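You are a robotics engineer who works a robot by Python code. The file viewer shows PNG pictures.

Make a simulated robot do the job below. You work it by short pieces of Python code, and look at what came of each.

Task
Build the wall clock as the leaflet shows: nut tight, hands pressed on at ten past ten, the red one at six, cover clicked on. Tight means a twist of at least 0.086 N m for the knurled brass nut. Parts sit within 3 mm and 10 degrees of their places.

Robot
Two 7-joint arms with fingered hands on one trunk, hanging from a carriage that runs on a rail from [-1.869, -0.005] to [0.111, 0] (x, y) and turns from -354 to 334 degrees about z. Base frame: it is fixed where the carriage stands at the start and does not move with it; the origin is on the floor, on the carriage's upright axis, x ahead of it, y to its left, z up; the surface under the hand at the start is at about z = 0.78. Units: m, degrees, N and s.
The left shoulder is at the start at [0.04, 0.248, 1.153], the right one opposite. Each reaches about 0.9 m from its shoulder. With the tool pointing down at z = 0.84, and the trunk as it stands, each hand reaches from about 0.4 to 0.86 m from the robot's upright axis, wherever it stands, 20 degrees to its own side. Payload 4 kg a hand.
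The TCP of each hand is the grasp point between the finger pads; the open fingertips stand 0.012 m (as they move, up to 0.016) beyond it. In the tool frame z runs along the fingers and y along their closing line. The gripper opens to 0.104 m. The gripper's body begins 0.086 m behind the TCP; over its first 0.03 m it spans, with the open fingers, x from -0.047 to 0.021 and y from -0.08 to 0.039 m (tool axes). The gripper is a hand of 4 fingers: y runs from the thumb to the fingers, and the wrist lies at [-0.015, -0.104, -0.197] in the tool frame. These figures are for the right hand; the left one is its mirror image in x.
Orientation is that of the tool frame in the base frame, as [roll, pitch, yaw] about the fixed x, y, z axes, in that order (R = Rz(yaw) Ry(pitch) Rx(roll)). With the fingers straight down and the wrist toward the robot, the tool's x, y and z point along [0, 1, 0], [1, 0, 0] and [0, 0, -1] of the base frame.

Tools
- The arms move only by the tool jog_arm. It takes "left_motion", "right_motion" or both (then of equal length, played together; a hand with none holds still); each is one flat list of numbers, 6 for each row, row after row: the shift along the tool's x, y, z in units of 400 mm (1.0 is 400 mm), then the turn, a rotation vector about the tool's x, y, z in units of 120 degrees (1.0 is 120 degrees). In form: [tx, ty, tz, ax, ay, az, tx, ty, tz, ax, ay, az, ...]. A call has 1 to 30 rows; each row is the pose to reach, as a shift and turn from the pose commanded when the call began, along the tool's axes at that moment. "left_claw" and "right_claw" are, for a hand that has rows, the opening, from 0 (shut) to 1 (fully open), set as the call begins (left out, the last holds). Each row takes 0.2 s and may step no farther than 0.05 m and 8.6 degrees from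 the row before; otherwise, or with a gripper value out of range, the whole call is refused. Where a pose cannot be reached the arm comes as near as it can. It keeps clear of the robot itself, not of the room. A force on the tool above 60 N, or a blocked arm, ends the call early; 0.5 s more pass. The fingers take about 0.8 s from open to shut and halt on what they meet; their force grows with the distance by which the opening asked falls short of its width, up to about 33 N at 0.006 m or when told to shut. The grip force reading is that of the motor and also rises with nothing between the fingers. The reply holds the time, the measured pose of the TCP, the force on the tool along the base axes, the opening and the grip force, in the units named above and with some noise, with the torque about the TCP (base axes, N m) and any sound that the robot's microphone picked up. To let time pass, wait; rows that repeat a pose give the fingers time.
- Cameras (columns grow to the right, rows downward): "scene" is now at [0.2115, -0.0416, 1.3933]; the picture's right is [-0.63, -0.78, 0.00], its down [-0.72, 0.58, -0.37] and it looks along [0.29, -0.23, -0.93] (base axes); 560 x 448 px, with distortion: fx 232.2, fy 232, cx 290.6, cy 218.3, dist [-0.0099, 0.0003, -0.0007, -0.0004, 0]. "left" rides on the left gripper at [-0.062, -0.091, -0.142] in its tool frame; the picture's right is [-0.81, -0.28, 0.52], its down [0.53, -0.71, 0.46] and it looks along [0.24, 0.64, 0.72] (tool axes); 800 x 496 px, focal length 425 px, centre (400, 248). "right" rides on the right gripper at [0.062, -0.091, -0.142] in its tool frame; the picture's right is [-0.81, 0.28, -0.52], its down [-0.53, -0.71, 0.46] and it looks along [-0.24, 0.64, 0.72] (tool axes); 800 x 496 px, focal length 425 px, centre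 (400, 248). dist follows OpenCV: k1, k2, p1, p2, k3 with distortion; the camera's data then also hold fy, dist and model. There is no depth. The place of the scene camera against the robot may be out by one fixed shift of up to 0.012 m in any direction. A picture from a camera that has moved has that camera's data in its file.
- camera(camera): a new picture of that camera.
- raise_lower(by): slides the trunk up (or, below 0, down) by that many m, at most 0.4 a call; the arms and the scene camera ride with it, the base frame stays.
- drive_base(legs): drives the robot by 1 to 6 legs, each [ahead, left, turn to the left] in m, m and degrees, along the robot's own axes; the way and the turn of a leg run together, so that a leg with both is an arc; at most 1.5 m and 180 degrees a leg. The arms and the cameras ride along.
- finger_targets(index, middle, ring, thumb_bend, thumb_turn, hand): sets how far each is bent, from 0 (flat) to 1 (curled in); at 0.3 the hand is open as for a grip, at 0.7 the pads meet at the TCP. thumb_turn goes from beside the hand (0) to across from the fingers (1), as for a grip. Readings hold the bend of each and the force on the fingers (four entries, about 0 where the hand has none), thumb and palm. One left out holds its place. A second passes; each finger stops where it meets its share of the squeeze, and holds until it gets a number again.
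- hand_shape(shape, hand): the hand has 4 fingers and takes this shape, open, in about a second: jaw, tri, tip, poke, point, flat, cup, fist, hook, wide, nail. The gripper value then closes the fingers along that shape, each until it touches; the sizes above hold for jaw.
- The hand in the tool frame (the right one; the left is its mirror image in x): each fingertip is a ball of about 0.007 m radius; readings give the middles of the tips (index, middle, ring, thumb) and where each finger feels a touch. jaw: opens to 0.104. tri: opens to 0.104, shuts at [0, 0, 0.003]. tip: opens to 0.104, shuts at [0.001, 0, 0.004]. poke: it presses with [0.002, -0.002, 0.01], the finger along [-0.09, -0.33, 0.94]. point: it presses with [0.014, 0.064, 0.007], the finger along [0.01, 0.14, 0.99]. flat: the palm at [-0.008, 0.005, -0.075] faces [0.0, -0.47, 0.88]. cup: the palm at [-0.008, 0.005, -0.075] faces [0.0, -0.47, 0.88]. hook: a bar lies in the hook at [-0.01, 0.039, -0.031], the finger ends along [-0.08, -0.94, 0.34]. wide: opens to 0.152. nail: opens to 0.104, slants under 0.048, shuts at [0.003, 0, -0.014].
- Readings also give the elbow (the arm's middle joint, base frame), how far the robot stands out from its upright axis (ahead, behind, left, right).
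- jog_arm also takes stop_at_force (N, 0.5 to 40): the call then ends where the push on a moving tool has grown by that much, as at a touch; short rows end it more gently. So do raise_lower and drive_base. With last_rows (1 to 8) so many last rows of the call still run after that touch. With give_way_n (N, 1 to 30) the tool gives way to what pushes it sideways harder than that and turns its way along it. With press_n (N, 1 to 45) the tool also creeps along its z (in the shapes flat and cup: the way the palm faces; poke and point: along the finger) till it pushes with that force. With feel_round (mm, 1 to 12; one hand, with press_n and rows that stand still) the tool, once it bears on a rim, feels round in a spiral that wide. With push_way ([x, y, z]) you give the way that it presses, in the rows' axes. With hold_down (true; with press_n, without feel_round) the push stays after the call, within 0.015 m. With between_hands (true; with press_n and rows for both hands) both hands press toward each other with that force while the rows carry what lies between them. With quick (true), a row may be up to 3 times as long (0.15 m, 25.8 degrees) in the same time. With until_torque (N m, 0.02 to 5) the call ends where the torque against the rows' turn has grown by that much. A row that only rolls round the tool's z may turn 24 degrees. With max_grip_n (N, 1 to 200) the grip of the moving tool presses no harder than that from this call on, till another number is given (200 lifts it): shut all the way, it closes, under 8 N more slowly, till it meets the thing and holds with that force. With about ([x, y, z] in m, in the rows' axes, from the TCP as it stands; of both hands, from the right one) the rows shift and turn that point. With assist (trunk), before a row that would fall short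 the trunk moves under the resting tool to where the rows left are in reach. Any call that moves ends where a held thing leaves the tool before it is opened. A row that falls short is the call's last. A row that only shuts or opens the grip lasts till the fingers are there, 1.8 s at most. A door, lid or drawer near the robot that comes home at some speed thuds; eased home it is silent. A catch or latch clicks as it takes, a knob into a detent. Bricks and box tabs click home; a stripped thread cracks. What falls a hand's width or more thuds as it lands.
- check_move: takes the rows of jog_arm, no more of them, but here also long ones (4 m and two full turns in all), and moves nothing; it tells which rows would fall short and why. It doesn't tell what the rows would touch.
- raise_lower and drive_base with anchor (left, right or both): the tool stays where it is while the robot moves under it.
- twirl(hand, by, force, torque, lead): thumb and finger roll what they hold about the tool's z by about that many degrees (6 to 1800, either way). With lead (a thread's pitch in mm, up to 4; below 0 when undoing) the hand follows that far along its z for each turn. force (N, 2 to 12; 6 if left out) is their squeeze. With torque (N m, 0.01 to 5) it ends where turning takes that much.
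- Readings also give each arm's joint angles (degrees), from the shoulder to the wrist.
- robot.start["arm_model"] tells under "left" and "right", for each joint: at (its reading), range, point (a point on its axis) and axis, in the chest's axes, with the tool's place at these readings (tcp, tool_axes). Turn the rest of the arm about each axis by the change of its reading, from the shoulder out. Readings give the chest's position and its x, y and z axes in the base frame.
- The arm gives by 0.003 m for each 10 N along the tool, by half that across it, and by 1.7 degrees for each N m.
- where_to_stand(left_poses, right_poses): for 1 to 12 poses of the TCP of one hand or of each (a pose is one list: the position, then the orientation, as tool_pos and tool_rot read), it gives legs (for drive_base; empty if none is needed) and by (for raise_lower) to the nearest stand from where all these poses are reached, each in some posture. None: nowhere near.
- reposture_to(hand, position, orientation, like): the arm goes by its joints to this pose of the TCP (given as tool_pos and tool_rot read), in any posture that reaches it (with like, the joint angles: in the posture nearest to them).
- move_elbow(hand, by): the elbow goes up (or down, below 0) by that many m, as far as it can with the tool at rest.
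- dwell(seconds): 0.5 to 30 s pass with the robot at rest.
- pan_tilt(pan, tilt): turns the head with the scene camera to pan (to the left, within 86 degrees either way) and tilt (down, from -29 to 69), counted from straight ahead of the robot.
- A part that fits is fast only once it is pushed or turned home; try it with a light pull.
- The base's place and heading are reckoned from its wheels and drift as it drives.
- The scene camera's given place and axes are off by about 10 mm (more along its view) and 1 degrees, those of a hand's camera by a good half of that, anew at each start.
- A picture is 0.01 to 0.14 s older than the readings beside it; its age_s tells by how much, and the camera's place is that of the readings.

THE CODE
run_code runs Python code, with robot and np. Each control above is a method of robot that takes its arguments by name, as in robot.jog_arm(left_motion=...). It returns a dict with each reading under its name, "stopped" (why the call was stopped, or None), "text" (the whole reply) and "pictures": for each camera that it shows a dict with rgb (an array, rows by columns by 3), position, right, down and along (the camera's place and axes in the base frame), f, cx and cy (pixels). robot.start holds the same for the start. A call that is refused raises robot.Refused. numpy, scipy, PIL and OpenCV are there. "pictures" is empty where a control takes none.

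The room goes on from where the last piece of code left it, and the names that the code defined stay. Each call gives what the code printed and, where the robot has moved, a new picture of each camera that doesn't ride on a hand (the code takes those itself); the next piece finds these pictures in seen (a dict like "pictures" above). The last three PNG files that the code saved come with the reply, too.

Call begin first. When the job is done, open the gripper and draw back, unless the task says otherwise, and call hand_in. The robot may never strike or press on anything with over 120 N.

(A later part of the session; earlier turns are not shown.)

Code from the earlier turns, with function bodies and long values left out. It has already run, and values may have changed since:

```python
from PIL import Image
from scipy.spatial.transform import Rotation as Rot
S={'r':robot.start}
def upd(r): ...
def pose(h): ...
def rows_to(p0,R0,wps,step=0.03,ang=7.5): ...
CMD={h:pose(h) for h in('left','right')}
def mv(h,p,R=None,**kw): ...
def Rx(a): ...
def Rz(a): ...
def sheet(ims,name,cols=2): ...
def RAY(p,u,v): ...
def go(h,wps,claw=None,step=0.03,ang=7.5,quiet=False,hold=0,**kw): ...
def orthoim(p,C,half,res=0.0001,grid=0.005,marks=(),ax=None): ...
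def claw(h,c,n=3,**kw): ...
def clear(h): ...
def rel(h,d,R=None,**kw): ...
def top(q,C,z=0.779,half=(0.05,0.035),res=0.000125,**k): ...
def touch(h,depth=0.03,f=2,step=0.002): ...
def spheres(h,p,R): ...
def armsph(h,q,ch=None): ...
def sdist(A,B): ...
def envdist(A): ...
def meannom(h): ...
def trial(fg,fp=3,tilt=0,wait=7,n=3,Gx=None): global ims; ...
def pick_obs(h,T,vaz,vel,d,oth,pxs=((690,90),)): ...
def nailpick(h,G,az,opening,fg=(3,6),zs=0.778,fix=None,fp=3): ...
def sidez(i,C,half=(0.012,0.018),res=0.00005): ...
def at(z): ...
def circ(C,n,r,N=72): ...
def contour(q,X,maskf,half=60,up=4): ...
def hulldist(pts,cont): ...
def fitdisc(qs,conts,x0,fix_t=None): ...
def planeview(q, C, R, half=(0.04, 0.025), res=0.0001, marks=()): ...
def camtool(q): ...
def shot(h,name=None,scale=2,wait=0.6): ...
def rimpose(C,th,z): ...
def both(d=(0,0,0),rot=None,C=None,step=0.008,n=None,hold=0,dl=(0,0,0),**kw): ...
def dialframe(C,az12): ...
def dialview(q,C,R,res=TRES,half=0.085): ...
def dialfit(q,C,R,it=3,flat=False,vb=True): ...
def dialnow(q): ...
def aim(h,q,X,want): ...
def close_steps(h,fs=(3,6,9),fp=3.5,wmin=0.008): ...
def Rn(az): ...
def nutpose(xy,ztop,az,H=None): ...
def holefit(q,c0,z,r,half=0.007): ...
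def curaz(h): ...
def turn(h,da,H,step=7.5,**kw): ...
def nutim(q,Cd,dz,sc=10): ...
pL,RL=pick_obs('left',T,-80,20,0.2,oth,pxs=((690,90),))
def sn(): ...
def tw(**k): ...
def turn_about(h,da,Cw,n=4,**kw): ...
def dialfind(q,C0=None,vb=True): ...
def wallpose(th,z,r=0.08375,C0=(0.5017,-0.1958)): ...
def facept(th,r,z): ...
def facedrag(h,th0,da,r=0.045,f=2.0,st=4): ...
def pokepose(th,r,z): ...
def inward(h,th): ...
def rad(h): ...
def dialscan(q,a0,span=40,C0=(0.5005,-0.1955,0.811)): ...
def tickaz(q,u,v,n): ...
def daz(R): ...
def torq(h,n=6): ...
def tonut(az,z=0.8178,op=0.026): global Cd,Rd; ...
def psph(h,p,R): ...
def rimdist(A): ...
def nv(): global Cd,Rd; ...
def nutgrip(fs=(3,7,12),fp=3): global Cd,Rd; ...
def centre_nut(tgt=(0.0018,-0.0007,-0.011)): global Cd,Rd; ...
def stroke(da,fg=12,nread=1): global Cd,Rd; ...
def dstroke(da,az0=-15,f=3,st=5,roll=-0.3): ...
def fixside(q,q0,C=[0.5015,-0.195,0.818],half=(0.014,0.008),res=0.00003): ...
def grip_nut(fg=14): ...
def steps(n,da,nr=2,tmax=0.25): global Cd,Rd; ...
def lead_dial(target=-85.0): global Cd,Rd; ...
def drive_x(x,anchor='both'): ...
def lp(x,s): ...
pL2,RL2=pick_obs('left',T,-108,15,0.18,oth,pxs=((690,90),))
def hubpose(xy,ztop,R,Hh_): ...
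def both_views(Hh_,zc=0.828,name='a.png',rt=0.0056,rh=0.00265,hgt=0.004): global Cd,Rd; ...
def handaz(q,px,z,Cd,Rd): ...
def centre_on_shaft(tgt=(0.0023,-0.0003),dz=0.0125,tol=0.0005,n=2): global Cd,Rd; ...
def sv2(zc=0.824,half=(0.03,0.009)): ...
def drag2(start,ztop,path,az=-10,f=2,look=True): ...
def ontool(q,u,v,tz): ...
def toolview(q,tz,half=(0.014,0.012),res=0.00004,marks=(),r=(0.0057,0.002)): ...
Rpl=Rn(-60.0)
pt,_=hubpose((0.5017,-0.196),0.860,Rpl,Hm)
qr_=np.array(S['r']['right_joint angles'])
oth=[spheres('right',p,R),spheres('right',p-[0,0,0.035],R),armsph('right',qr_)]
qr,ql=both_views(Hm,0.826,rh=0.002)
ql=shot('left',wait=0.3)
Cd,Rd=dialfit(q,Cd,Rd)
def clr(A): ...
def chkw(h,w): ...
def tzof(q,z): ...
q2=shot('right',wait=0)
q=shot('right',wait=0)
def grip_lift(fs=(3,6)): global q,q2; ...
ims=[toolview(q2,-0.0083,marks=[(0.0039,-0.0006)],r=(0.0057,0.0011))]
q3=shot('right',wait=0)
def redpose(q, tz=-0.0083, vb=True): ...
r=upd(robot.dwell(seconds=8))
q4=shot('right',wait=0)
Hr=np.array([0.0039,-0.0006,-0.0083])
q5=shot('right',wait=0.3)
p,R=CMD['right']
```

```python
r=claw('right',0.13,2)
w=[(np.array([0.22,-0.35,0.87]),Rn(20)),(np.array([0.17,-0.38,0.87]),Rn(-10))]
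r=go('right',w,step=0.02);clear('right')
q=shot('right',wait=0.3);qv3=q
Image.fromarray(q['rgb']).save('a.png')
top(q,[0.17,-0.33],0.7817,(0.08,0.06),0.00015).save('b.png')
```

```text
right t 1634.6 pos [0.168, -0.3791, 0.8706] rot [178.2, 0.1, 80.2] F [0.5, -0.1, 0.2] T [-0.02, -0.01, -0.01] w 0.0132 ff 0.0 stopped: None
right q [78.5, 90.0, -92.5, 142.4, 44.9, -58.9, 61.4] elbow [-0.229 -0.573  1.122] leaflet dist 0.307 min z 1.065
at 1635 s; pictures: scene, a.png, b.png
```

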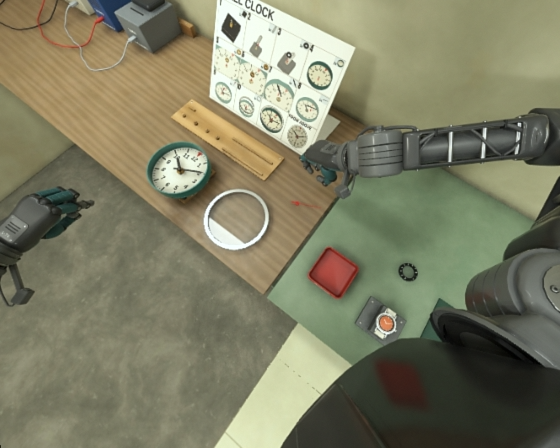

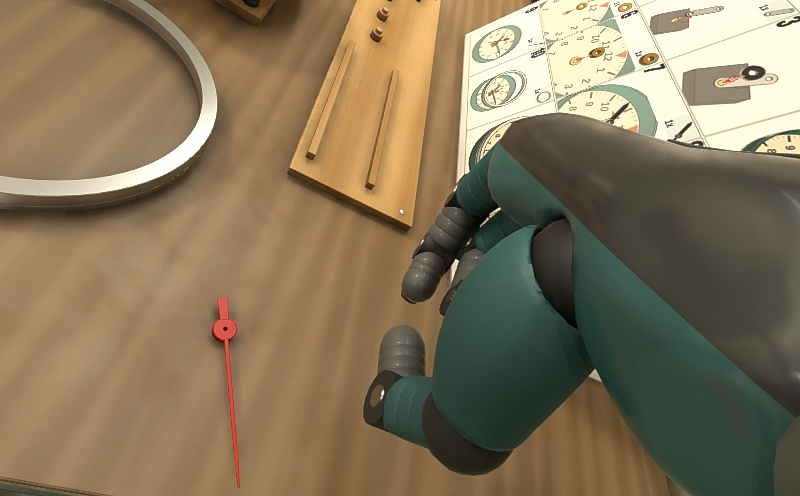

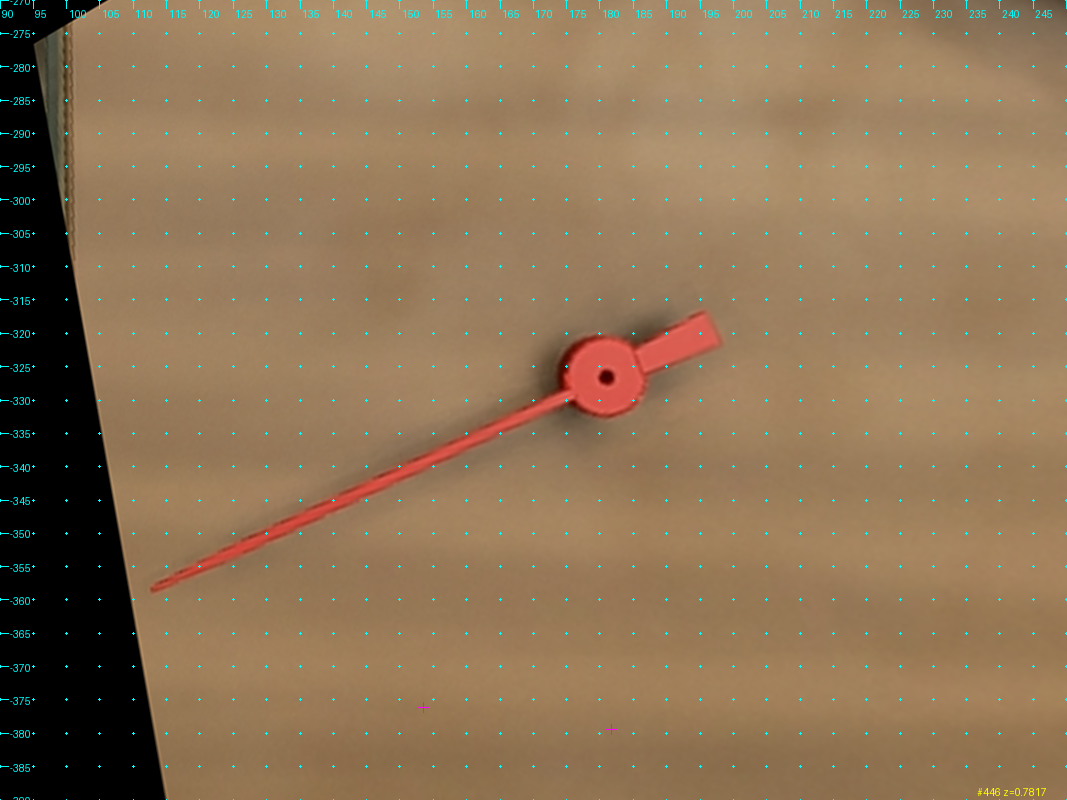

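```python
Hred=np.array([0.181,-0.3265,0.7817]);azr=205.1
r=mv('right',np.array([0.25,-0.33,0.87]),Rn(10),step=0.02)
drive_x(-0.25,anchor=None)
Rg=Rn(108);Hw=np.array([0.0013,-0.0008,-0.008])
pg,_=hubpose(Hred[:2],Hred[2],Rg,Hw)
w=[(np.array([0.18,-0.33,0.87]),Rn(a)) for a in (20,50,80)]+[(pg+[0,0,0.06],Rg)]
chkw('right',w+[(pg,Rg),(pg,Rn(116))])
```

```text
right t 1636.7 pos [0.249, -0.33, 0.8694] rot [178.4, -0.1, 100.5] F [-0.2, 0.4, 0.1] T [0.03, 0.03, 0.0] w 0.0132 ff 0.2 stopped: None
[-0.25, 0.0022, -13.7] None
left t 1638.2 pos [0.4227, 0.0079, 0.929] rot [136.7, -18.4, 2.2] F [-0.3, 0.2, 0.2] T [-0.05, -0.04, 0.0] w 0.0003 ff 0.0 stopped: None
right t 1638.2 pos [0.1588, -0.3301, 0.8695] rot [178.4, -0.1, 100.6] F [0.1, 0.4, 0.7] T [0.03, -0.04, 0.01] w 0.0132 ff 0.2 stopped: None
every row is in reach
right fingertips at the last pose, as now bent (base frame): [[0.174, -0.314, 0.788], [0.192, -0.326, 0.822], [0.209, -0.322, 0.829], [0.187, -0.339, 0.789]]
at 1638 s; pictures: scene
```

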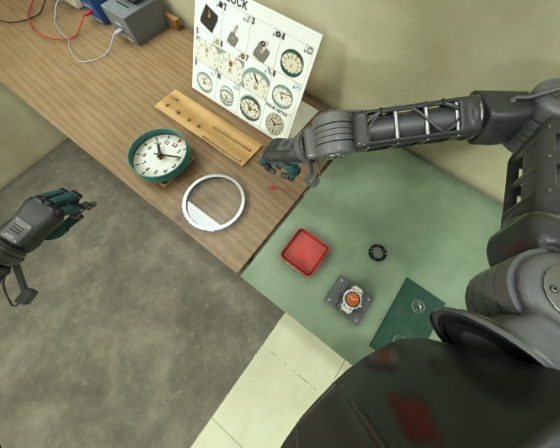

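```python
Rg=Rn(113);pg,_=hubpose(Hred[:2],Hred[2],Rg,Hw)
w=[(np.array([0.18,-0.33,0.87]),Rn(a)) for a in (20,50,80)]+[(pg+[0,0,0.06],Rg)]
r=go('right',w,step=0.02);clear('right')
r=mv('right',pg+[0,0,0.02],Rg,step=0.01,quiet=True)
r=mv('right',pg+[0,0,0.006],Rg,step=0.004,hold=1);clear('right')
def look(m=(0.0013,-0.0008),z=0.7817):
    q=shot('right',wait=0.3);tz=tzof(q,z);print('tz %.4f'%tz,end=' ')
    try: redpose(q,tz)
    except Exception as e: print('no ptr')
    return q,toolview(q,tz,marks=[m],r=(0.0059,0.0011))
q,a=look()
sheet([a,Image.fromarray(q['rgb'])],'a.png',2)
```

```text
right t 1641.8 pos [0.1825, -0.3247, 0.8314] rot [178.0, 0.1, -157.1] F [-0.1, 0.1, -0.3] T [0.01, 0.02, 0.0] w 0.0132 ff 0.0 stopped: None
right q [73.8, 47.6, -84.1, 82.2, 119.2, -85.2, -96.2] elbow [-0.097 -0.519  1.076] leaflet dist 0.184 min z 1.025
right t 1644.2 pos [0.1827, -0.3264, 0.7799] rot [178.0, 0.1, -157.2] F [-0.4, -0.5, 0.0] T [-0.01, 0.02, 0.04] w 0.0132 ff 0.1 stopped: None
right q [69.0, 45.3, -84.5, 77.9, 116.8, -82.3, -100.2] elbow [-0.092 -0.51   1.054] leaflet dist 0.153 min z 0.972
tz -0.0030 ptr angle in tool -5.3 y@4mm 0.6 xmax 74.4 n 3155
at 1645 s; pictures: scene, a.png
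```

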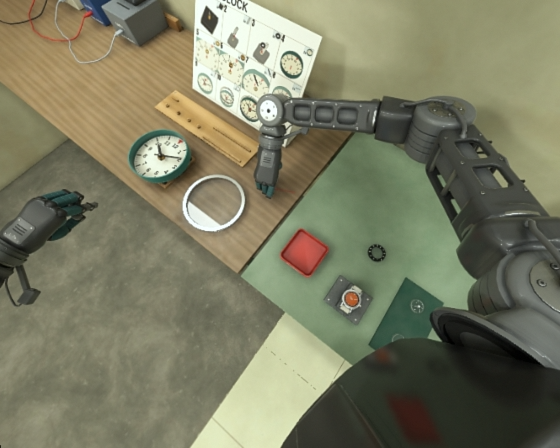

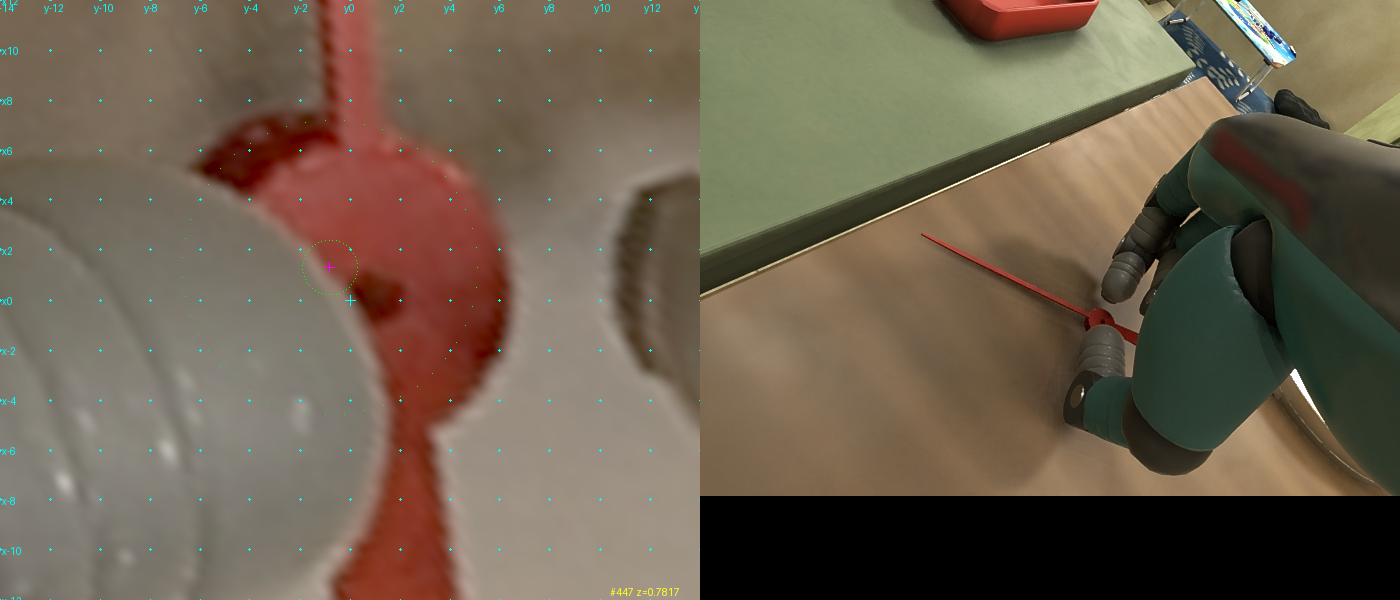

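```python
d=CMD['right'][1]@np.array([-0.0008,0.0015,0]);d[2]=0
rel('right',d,step=0.002,hold=1,quiet=True)
r=touch('right',0.012,1.5,0.002)
r=go('right',[CMD['right']],hold=4,press_n=2)
qa,a=look();zt0=CMD['right'][0][2]
r=rel('right',[0,0,0.001],hold=3);print(r['right_mean force'])
qb,b=look()
sheet([a,b],'a.png',2)
```

```text
!! ["stopped in row 6 (right hand): the force on the tool changed by as much as was asked; the commanded pose now lies on the row's line, as far along as the tool got"]
right t 1646.9 pos [0.1815, -0.3237, 0.7733] rot [178.0, 0.1, -157.2] F [-0.9, -0.4, 0.2] T [-0.02, 0.0, 0.0] w 0.0142 ff 0.0 stopped: True
right t 1648.0 pos [0.1817, -0.3238, 0.7733] rot [178.1, 0.1, -157.3] F [0.0, -0.3, 2.2] T [0.0, 0.0, -0.01] w 0.0142 ff 0.1 stopped: None
tz -0.0090 ptr angle in tool -5.3 y@4mm -0.1 xmax 75.2 n 3308
right t 1649.6 pos [0.1828, -0.3243, 0.7748] rot [178.0, 0.1, -157.2] F [0.0, -1.1, -1.0] T [0.02, -0.01, -0.03] w 0.0137 ff 0.1 stopped: None
[0.07, -0.08, 0.03]
tz -0.0072 ptr angle in tool -5.3 y@4mm 0.5 xmax 75.2 n 3219
at 1650 s; pictures: scene, a.png
```

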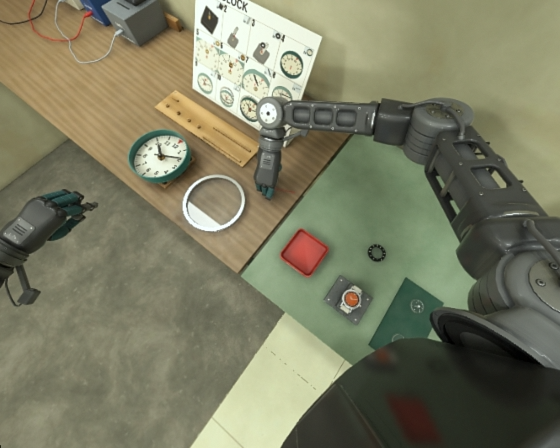

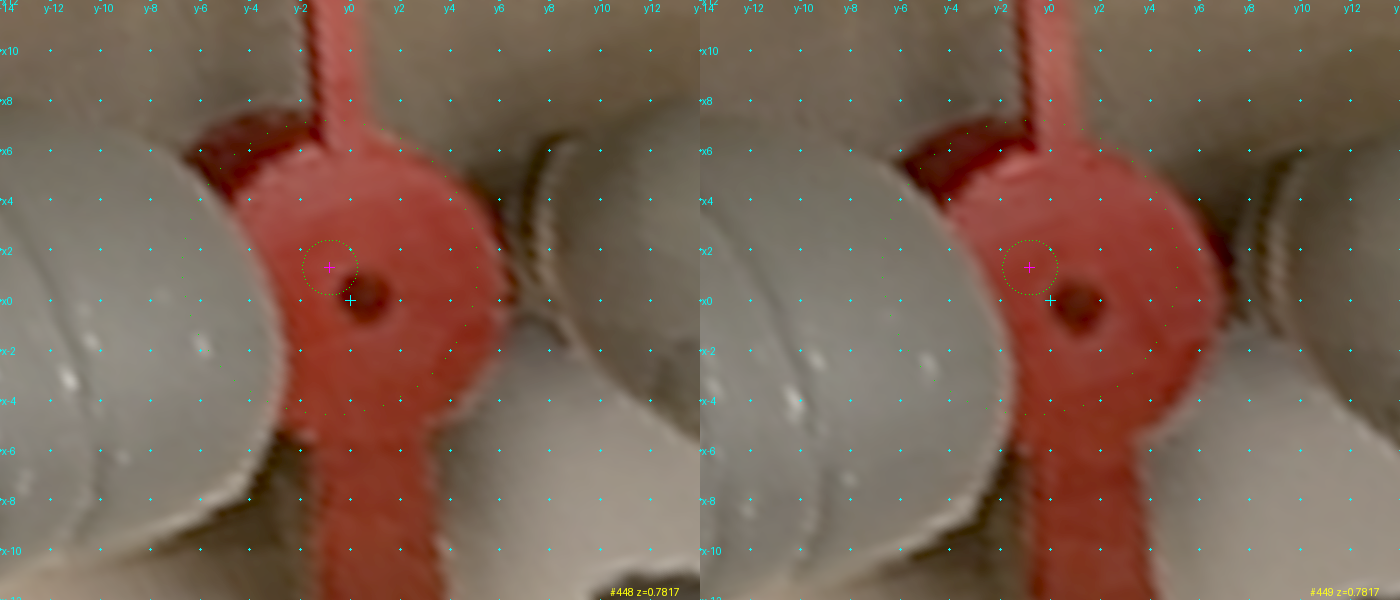

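```python
d=CMD['right'][1]@np.array([-0.0013,0.001,0]);d[2]=0
rel('right',d,step=0.002,hold=2)
def lookz(tz,m=(0.0013,-0.0008)):
    q=shot('right',wait=0.3)
    try: redpose(q,tz)
    except Exception as e: print('no ptr')
    return q,toolview(q,tz,marks=[m],r=(0.0059,0.0011))
qb,b=lookz(-0.0073)
b.save('a.png')
```

```text
right t 1650.8 pos [0.1834, -0.3226, 0.7748] rot [178.0, 0.1, -157.2] F [-0.3, -0.1, -0.1] T [-0.03, 0.01, 0.01] w 0.014 ff 0.1 stopped: None
ptr angle in tool -5.3 y@4mm -0.8 xmax 75.8 n 3402
at 1651 s; pictures: scene, a.png
```

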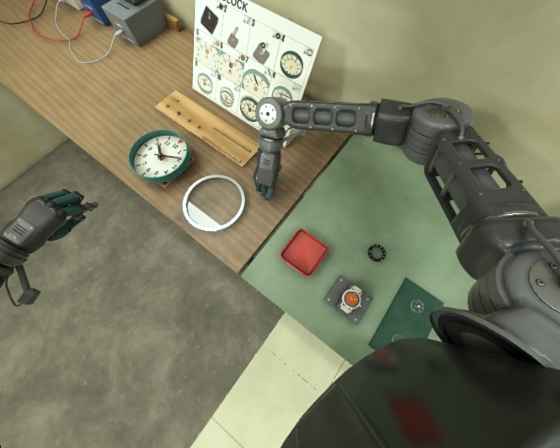

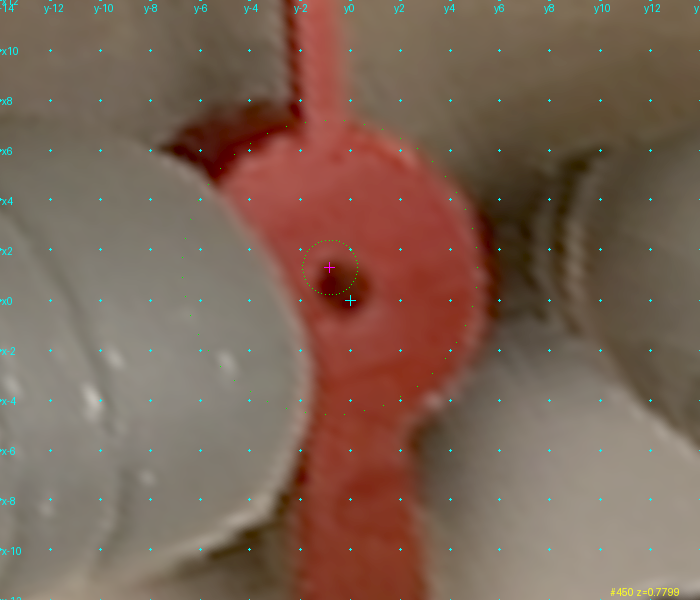

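```python
for f in (3,6):
    r=claw('right',0.0,8,max_grip_n=f);print('w',r['right_grip_width'],r['right_finger forces'],r['right_mean force'])
qa,a=lookz(-0.0073)
for k in range(3): r=rel('right',[0,0,0.003],step=0.002,quiet=True)
r=upd(robot.dwell(seconds=4));print(r['right_grip_width'],r['right_finger forces'])
qb,b=lookz(-0.0073)
sheet([a,b],'a.png',2)
```

```text
w 0.007 [2.4, 0.0, 0.0, 0.0, 2.2, 0.0] [-0.04, 0.04, 0.92]
w 0.0071 [2.9, 0.1, 0.0, 0.0, 3.2, 0.0] [-0.05, -0.03, 1.41]
ptr angle in tool -12.1 y@4mm -1.1 xmax 75.0 n 3386
0.007 [1.8, 0.0, 0.0, 0.1, 1.9, 0.0]
ptr angle in tool -15.6 y@4mm -1.4 xmax 74.4 n 3430
at 1663 s; pictures: scene, a.png
```

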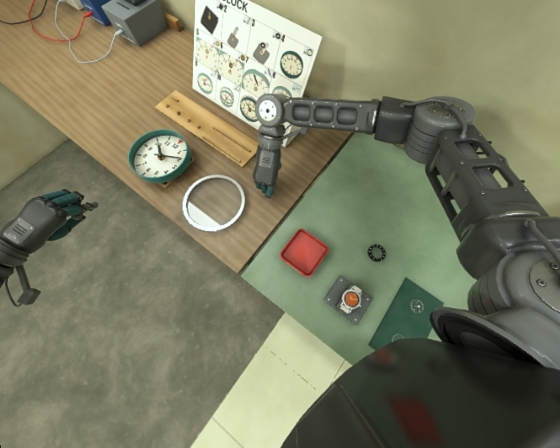

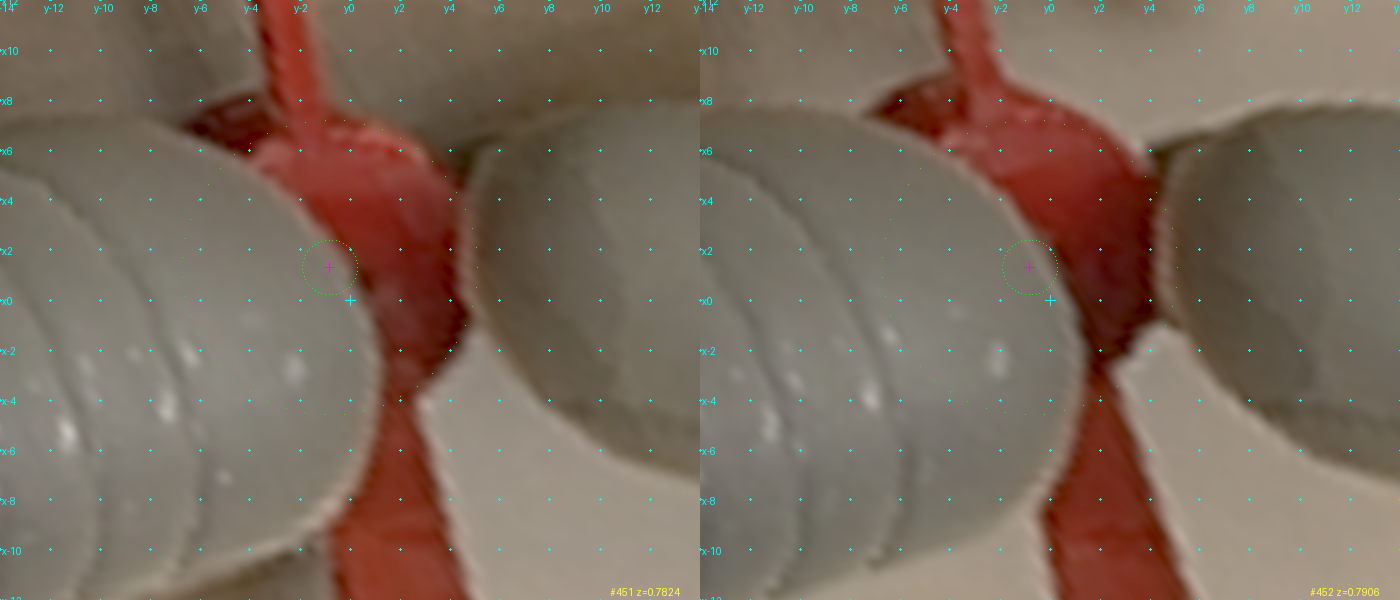

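```python
rel('right',[0,0,-0.009],step=0.002,quiet=True,hold=1)
r=claw('right',0.13,4)
r=rel('right',[0,0,0.0014],hold=2)
print(CMD['right'][0][2]-zt0)
qb,b=lookz(-0.0063)
b.save('a.png')
```

```text
right t 1666.1 pos [0.1841, -0.3213, 0.7747] rot [178.0, 0.1, -157.2] F [0.0, -0.4, -0.4] T [0.01, 0.02, 0.01] w 0.0138 ff 0.1 stopped: None
0.0023999999999999577
ptr angle in tool -17.4 y@4mm -1.8 xmax 73.6 n 3285
at 1667 s; pictures: scene, a.png
```

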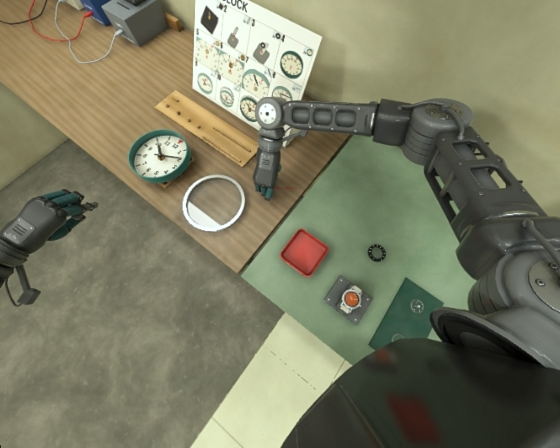

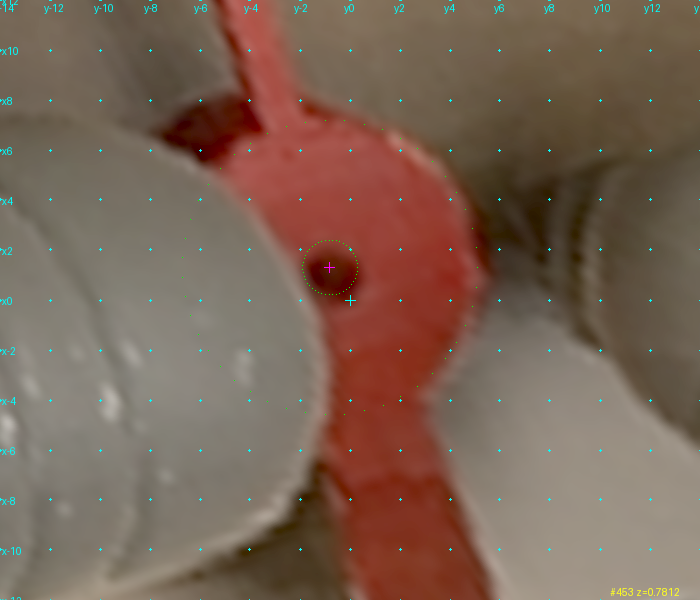

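```python
for f in (3,6):
    r=claw('right',0.0,8,max_grip_n=f);print('w',r['right_grip_width'],r['right_finger forces'],r['right_mean force'],r['right_fingertips'][0],r['right_fingertips'][3])
qa,a=lookz(-0.0063)
for k in range(3): r=rel('right',[0,0,0.003],step=0.002,quiet=True)
r=upd(robot.dwell(seconds=4));print(r['right_grip_width'],r['right_finger forces'])
qb,b=lookz(-0.0063)
sheet([a,b],'a.png',2)
```

```text
w 0.0073 [2.1, 0.0, 0.0, 0.0, 2.1, 0.1] [-0.07, 0.0, 0.51] [0.0022, 0.0102, -0.0132] [0.0034, -0.0113, -0.0151]
w 0.0063 [5.5, 0.0, 0.0, 0.0, 4.9, 0.1] [0.03, 0.39, 0.81] [0.0039, 0.009, -0.0137] [0.0034, -0.0113, -0.0151]
ptr angle in tool -22.9 y@4mm -2.0 xmax 71.0 n 3351
0.0058 [4.7, 0.1, 0.0, 0.0, 4.8, 0.1]
ptr angle in tool -23.1 y@4mm -2.1 xmax 71.0 n 3321
at 1678 s; pictures: scene, a.png
```

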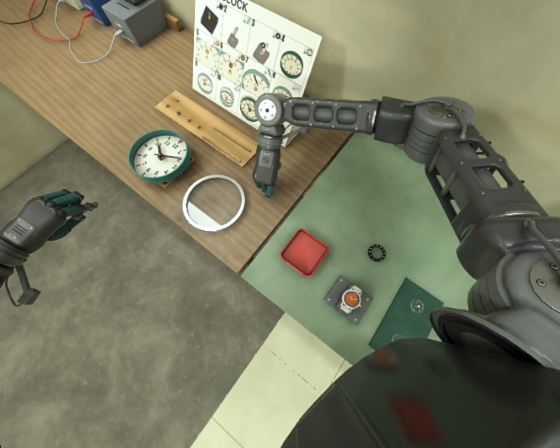

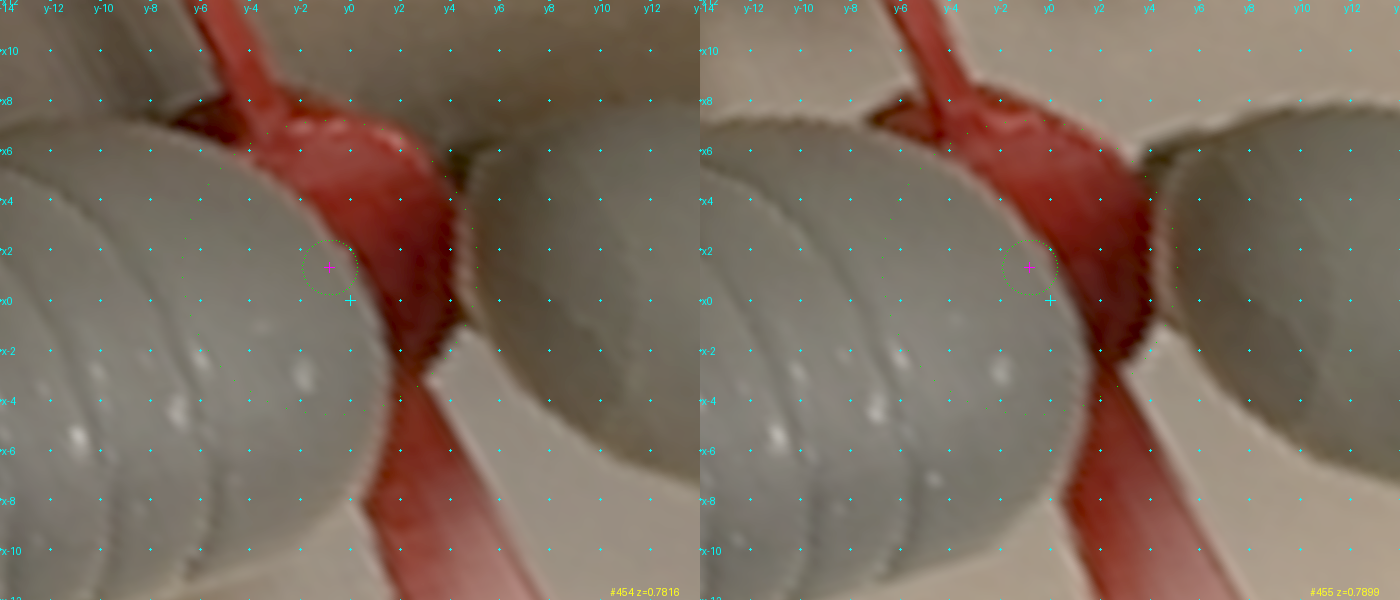

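```python
Hr=np.array([0.0019,-0.0012,-0.0065])
rel('right',[0.035,-0.012,0.012],step=0.004,quiet=True)
ims=[]
for k in range(3):
    r=turn('right',-136/3,Hr,step=4.6,quiet=True)
    if r['stopped']:print(r['stopped']);break
    qb,b=lookz(-0.0065,(0.0019,-0.0012));ims.append(b);print(round(curaz('right')),r['right_grip_width'],r['right_finger forces'])
clear('right')
sheet([ims[-1],Image.fromarray(qb['rgb'])],'a.png',2)
```

```text
ptr angle in tool -23.3 y@4mm -2.3 xmax 71.0 n 2879
67 0.0058 [4.7, 0.0, 0.1, 0.0, 4.7, 0.0]
ptr angle in tool -23.6 y@4mm -2.3 xmax 71.0 n 2867
22 0.0058 [4.6, 0.0, 0.0, 0.0, 4.8, 0.0]
ptr angle in tool -23.9 y@4mm -2.2 xmax 71.0 n 2917
-23 0.0059 [4.7, 0.0, 0.1, 0.0, 4.7, 0.1]
right q [63.9, 56.0, -84.6, 115.2, 31.2, -70.9, 79.3] elbow [-0.149 -0.54   1.053] leaflet dist 0.286 min z 0.991
at 1689 s; pictures: scene, a.png
```

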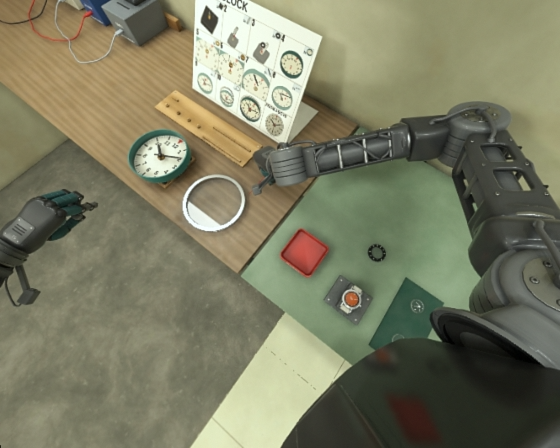

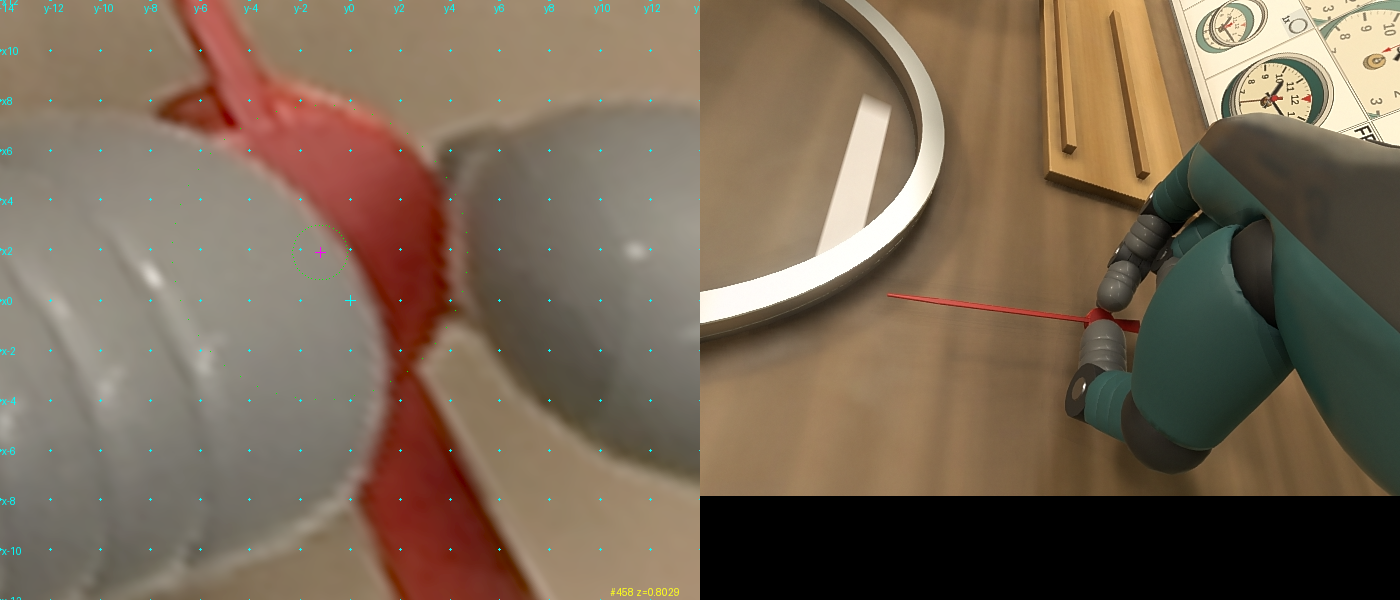

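```python
rel('right',[0,0,0.02],step=0.005,quiet=True)
drive_x(-0.12,anchor=None)
rel('right',[0,0,0.853-CMD['right'][0][2]],step=0.006,quiet=True)
drive_x(-0.013,anchor=None)
qb,b=lookz(-0.0065,(0.0019,-0.0013));print(S['r']['right_finger forces'])
Rpl=Rn(-23.5);Hr=np.array([0.002,-0.0013,-0.0065])
pt,_=hubpose((0.5017,-0.196),0.858,Rpl,Hr)
r=mv('right',pt,Rpl,step=0.008);clear('right')
q,b=lookz(-0.0065,(0.002,-0.0013));Cd,Rd=dialfit(q,Cd,Rd);print(r['right_finger forces'])
sheet([b,Image.fromarray(q['rgb'])],'a.png',2)
p,R=CMD['right'];qr_=np.array(S['r']['right_joint angles'])
oth=[spheres('right',p,R),spheres('right',p-[0,0,0.032],R),armsph('right',qr_)]
for vaz in (-95,-108,-120,-135,-150):
    print(vaz,end=' ');pick_obs('left',[0.5015,-0.195,0.829],vaz,11,0.18,oth,pxs=((690,90),))
for nm,(a,b) in dict(pL=(pL,RL),pL2=(pL2,RL2)).items():
    A=spheres('left',a,b);print(nm,envdist(A),[round(sdist(A,o),3) for o in oth])
```

```text
[-0.1237, 0.0024, -13.7] None
left t 1692.2 pos [0.5552, 0.0084, 0.9302] rot [136.7, -18.5, 2.2] F [0.0, 0.1, 0.3] T [0.0, 0.0, 0.0] w 0.0003 ff 0.1 stopped: None
right t 1692.2 pos [0.3485, -0.3385, 0.8156] rot [178.2, 0.2, 66.8] F [0.7, 0.5, -0.2] T [-0.01, 0.01, -0.02] w 0.0059 ff 6.3 stopped: None
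[-0.0115, -0.0002, -13.6] None
left t 1695.8 pos [0.6657, 0.0091, 0.9281] rot [136.7, -18.5, 2.2] F [-0.4, -0.2, -0.7] T [-0.01, -0.02, -0.01] w 0.0003 ff 0.1 stopped: None
right t 1695.8 pos [0.46, -0.3383, 0.8533] rot [178.2, 0.2, 66.8] F [-0.1, 1.2, -0.2] T [0.02, -0.06, 0.03] w 0.0059 ff 5.8 stopped: None
ptr angle in tool -3.5 y@4mm -16.9 xmax 81.8 n 4065
[4.6, 0.1, 0.0, 0.0, 4.6, 0.0]
right t 1700.7 pos [0.5012, -0.1996, 0.8517] rot [178.2, 0.2, 66.8] F [0.5, 0.0, 0.0] T [-0.02, -0.01, 0.01] w 0.0059 ff 5.8 stopped: None
right q [69.1, 33.3, -82.3, 109.2, 33.7, -87.9, 84.1] elbow [ 0.198 -0.463  1.044] leaflet dist 0.169 min z 1.044
ptr angle in tool -25.7 y@4mm -2.4 xmax 69.8 n 2541
dial [ 0.5021 -0.1959  0.8087] 12 at az -89.7 normal [-0.62  0.17] n 6 rms 0.06
[4.7, 0.0, 0.1, 0.1, 4.5, 0.0]
-95 env 0.042 oth 0.044 [ 0.629 -0.16   0.864] [132. -20.  16.] cam [ 0.517 -0.019  0.863] [ 50.  32. -65.  80. -32.  16.  69.] 0.0
-108 env 0.041 oth 0.041 [ 0.635 -0.189  0.858] [133. -17.   4.] cam [ 0.556 -0.027  0.863] [ 55.  22. -64.  61. -34.  37.  69.] 0.0
-120 env 0.037 oth 0.041 [ 0.636 -0.215  0.842] [136. -10.  -8.] cam [ 0.59  -0.042  0.863] [ 64.   7. -71.  31. -28.  59.  68.] 0.1
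-135 env 0.043 oth 0.038 [ 0.453 -0.092  0.904] [-52. -28. 114.] cam [ 0.626 -0.07   0.863] [ 67.  17. -93.  46. -17. 110. -85.] 0.1
-150 env 0.044 oth 0.046 [ 0.485 -0.097  0.922] [-47. -38.  98.] cam [ 0.655 -0.107  0.863] [  77.   13. -114.   40.   -0.  115.  -81.] 35.4
pL 0.04677441998630329 [np.float64(0.069), np.float64(0.069), np.float64(0.209)]
pL2 0.040202938610093525 [np.float64(0.035), np.float64(0.045), np.float64(0.204)]
at 1701 s; pictures: scene, a.png
```

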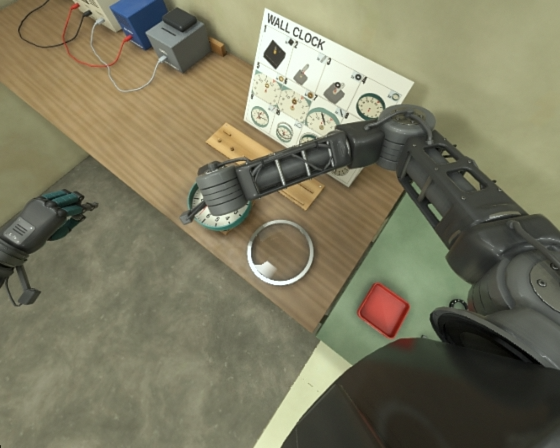

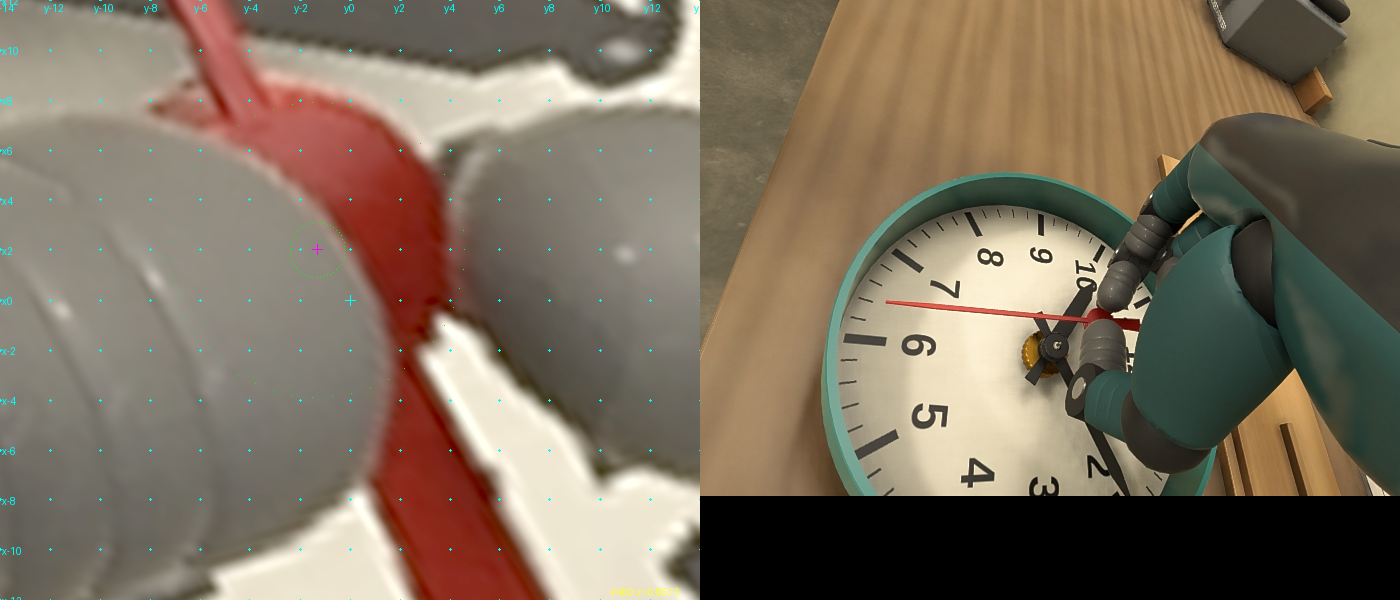

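```python
p0,R0=CMD['left']
wp=[(np.array([0.665,-0.15,0.90]),RL2),(pL2+[0.002,0,0],RL2)]
rows=rows_to(p0,R0,wp,0.02,7)
print(min(min(sdist(spheres('left',a,b),o) for o in oth) for a,b in rows),min(envdist(spheres('left',a,b)) for a,b in rows))
r=go('left',wp,step=0.02)
turn('right',-1.5,Hr,quiet=True)
rel('right',[0,0,-0.017],step=0.003)
def bv(zc=0.832):
    global qr,ql
    qr,ql=both_views(Hr,zc,rt=0.0059,rh=0.0011);redpose(qr,Hr[2]);print('az',round(curaz('right'),1),S['r']['right_finger forces'])
bv()
Image.fromarray(ql['rgb']).save('b.png')
```

```text
0.03715433357831403 0.0420547876860579
left t 1704.3 pos [0.6362, -0.1927, 0.8565] rot [136.7, -18.5, 2.1] F [0.0, 0.4, 0.1] T [0.02, 0.0, 0.02] w 0.0003 ff 0.0 stopped: None
right t 1706.5 pos [0.5026, -0.1984, 0.836] rot [178.2, 0.0, 64.9] F [-0.1, 0.1, -0.1] T [0.01, -0.02, 0.02] w 0.0059 ff 5.8 stopped: None
dial [ 0.5011 -0.1942  0.8106] 12 at az -89.8 normal [-0.2   0.04] n 7 rms 0.13
hub top [ 0.5008 -0.1969  0.8418] hub-axis mm [-0.2042 -2.7067 31.245 ]
ptr angle in tool -25.9 y@4mm -2.3 xmax 69.8 n 2587
az -25.0 [4.6, 0.1, 0.0, 0.1, 4.5, 0.0]
at 1707 s; pictures: scene, a.png, b.png
```

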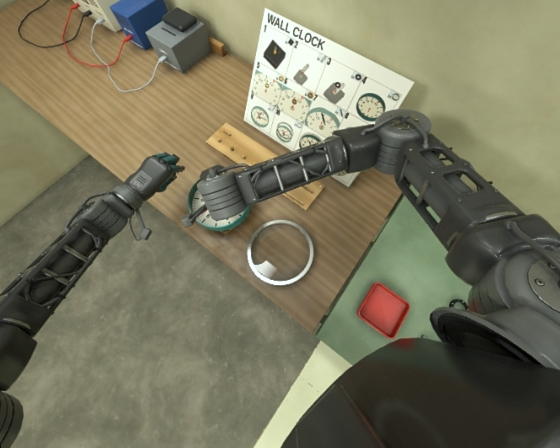

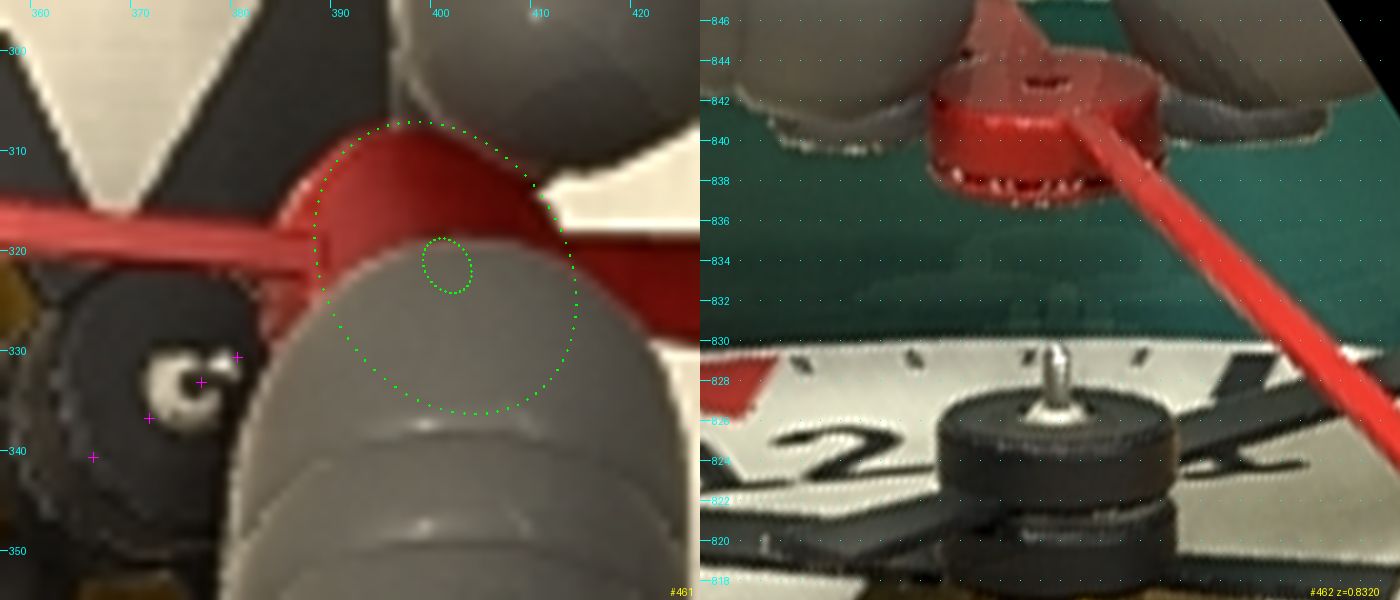

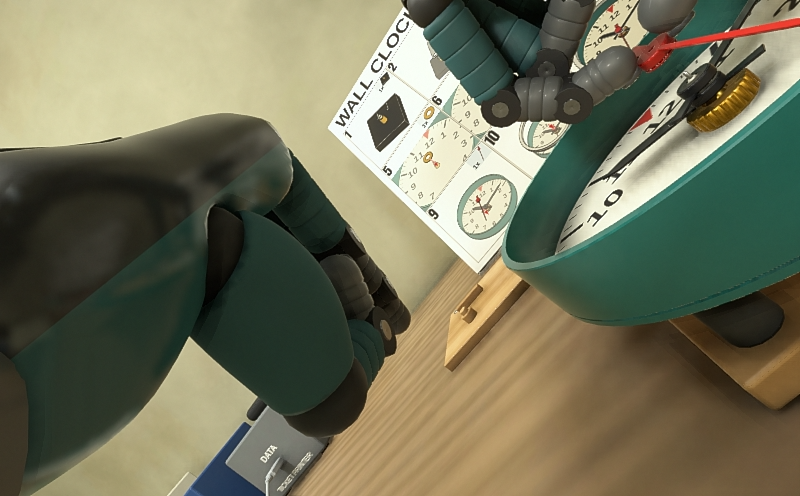

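```python
def redline(q,roi):
    im=q['rgb'].astype(float);w_=np.clip((im[...,0]-1.35*np.maximum(im[...,1],im[...,2])-10)/40,0,1)*(im[...,1]<1.35*im[...,2]+10)
    u0,u1,v0,v1=roi;pts=[]
    for u in range(u0,u1):
        c=w_[v0:v1,u]
        if 1<c.sum()<14: pts.append((u,v0+(c*np.arange(len(c))).sum()/c.sum()))
    pts=np.array(pts);A=np.polyfit(pts[:,0],pts[:,1],1)
    for k in range(3):
        e=np.abs(np.polyval(A,pts[:,0])-pts[:,1]);kk=e<max(0.5,2*np.median(e));A=np.polyfit(pts[kk,0],pts[kk,1],1)
    a,b=pts[kk,0].min(),pts[kk,0].max();return (a,np.polyval(A,a)),(b,np.polyval(A,b))
def reddir(qr,ql):
    n=[]
    for q,roi in((qr,(195,378,280,345)),(ql,(690,798,0,100))):
        a,b=redline(q,roi);d1=RAY(q,*a)[1];d2=RAY(q,*b)[1];n.append(np.cross(d1,d2))
    d=np.cross(*n);d/=np.linalg.norm(d);d*=np.sign(d[1])
    az,el=np.degrees(np.arctan2(d[1],d[0])),np.degrees(np.arcsin(d[2]));print('red az %.1f el %.1f'%(az,el));return d,az,el
d,az,el=reddir(qr,ql)
```

```text
red az 87.9 el -7.8
at 1707 s; pictures: none, as the robot has not moved
```

```python
Hr=np.array([0.0025,-0.0019,-0.0075])
def tilt_about(dR,H,d=(0,0,0),n=3):
    p,R=CMD['right'];C=p+R@H;rv=Rot.from_matrix(dR).as_rotvec();w=[]
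    for k in range(1,n+1):
        Rk=Rot.from_rotvec(rv*k/n).as_matrix()@R;w.append((C+np.array(d)*k/n-Rk@H,Rk))
    return go('right',w,hold=1)
dR=Rz(2)@Rx(8.3)
p,R=CMD['right'];Rn_=dR@R;pe=np.array([0.5017,-0.196,0.830])-Rn_@Hr;print('rim clear at the end',rimdist(spheres('right',pe,Rn_)),sdist(spheres('right',pe,Rn_),spheres('left',*pose('left'))))
tilt_about(dR,Hr,(0.0,0.0018,-0.004))
bv(0.830);reddir(qr,ql)
```

```text
rim clear at the end 0.025994649249960245 0.047056230307222155
right t 1707.9 pos [0.5022, -0.1967, 0.8312] rot [-178.5, -7.6, 66.7] F [0.3, -0.3, -0.5] T [-0.01, 0.0, 0.03] w 0.0051 ff 5.6 stopped: None
dial [ 0.5017 -0.1958  0.8104] 12 at az -89.9 normal [-0.87 -0.04] n 5 rms 0.04
hub top [ 0.5005 -0.1961  0.8398] hub-axis mm [-1.2005 -0.2749 29.3919]
ptr angle in tool -29.5 y@4mm -4.4 xmax 66.8 n 2313
az -23.0 [4.5, 0.0, 0.0, 0.0, 4.7, 0.0]
red az 91.3 el -5.7
at 1708 s; pictures: scene, a.png
```

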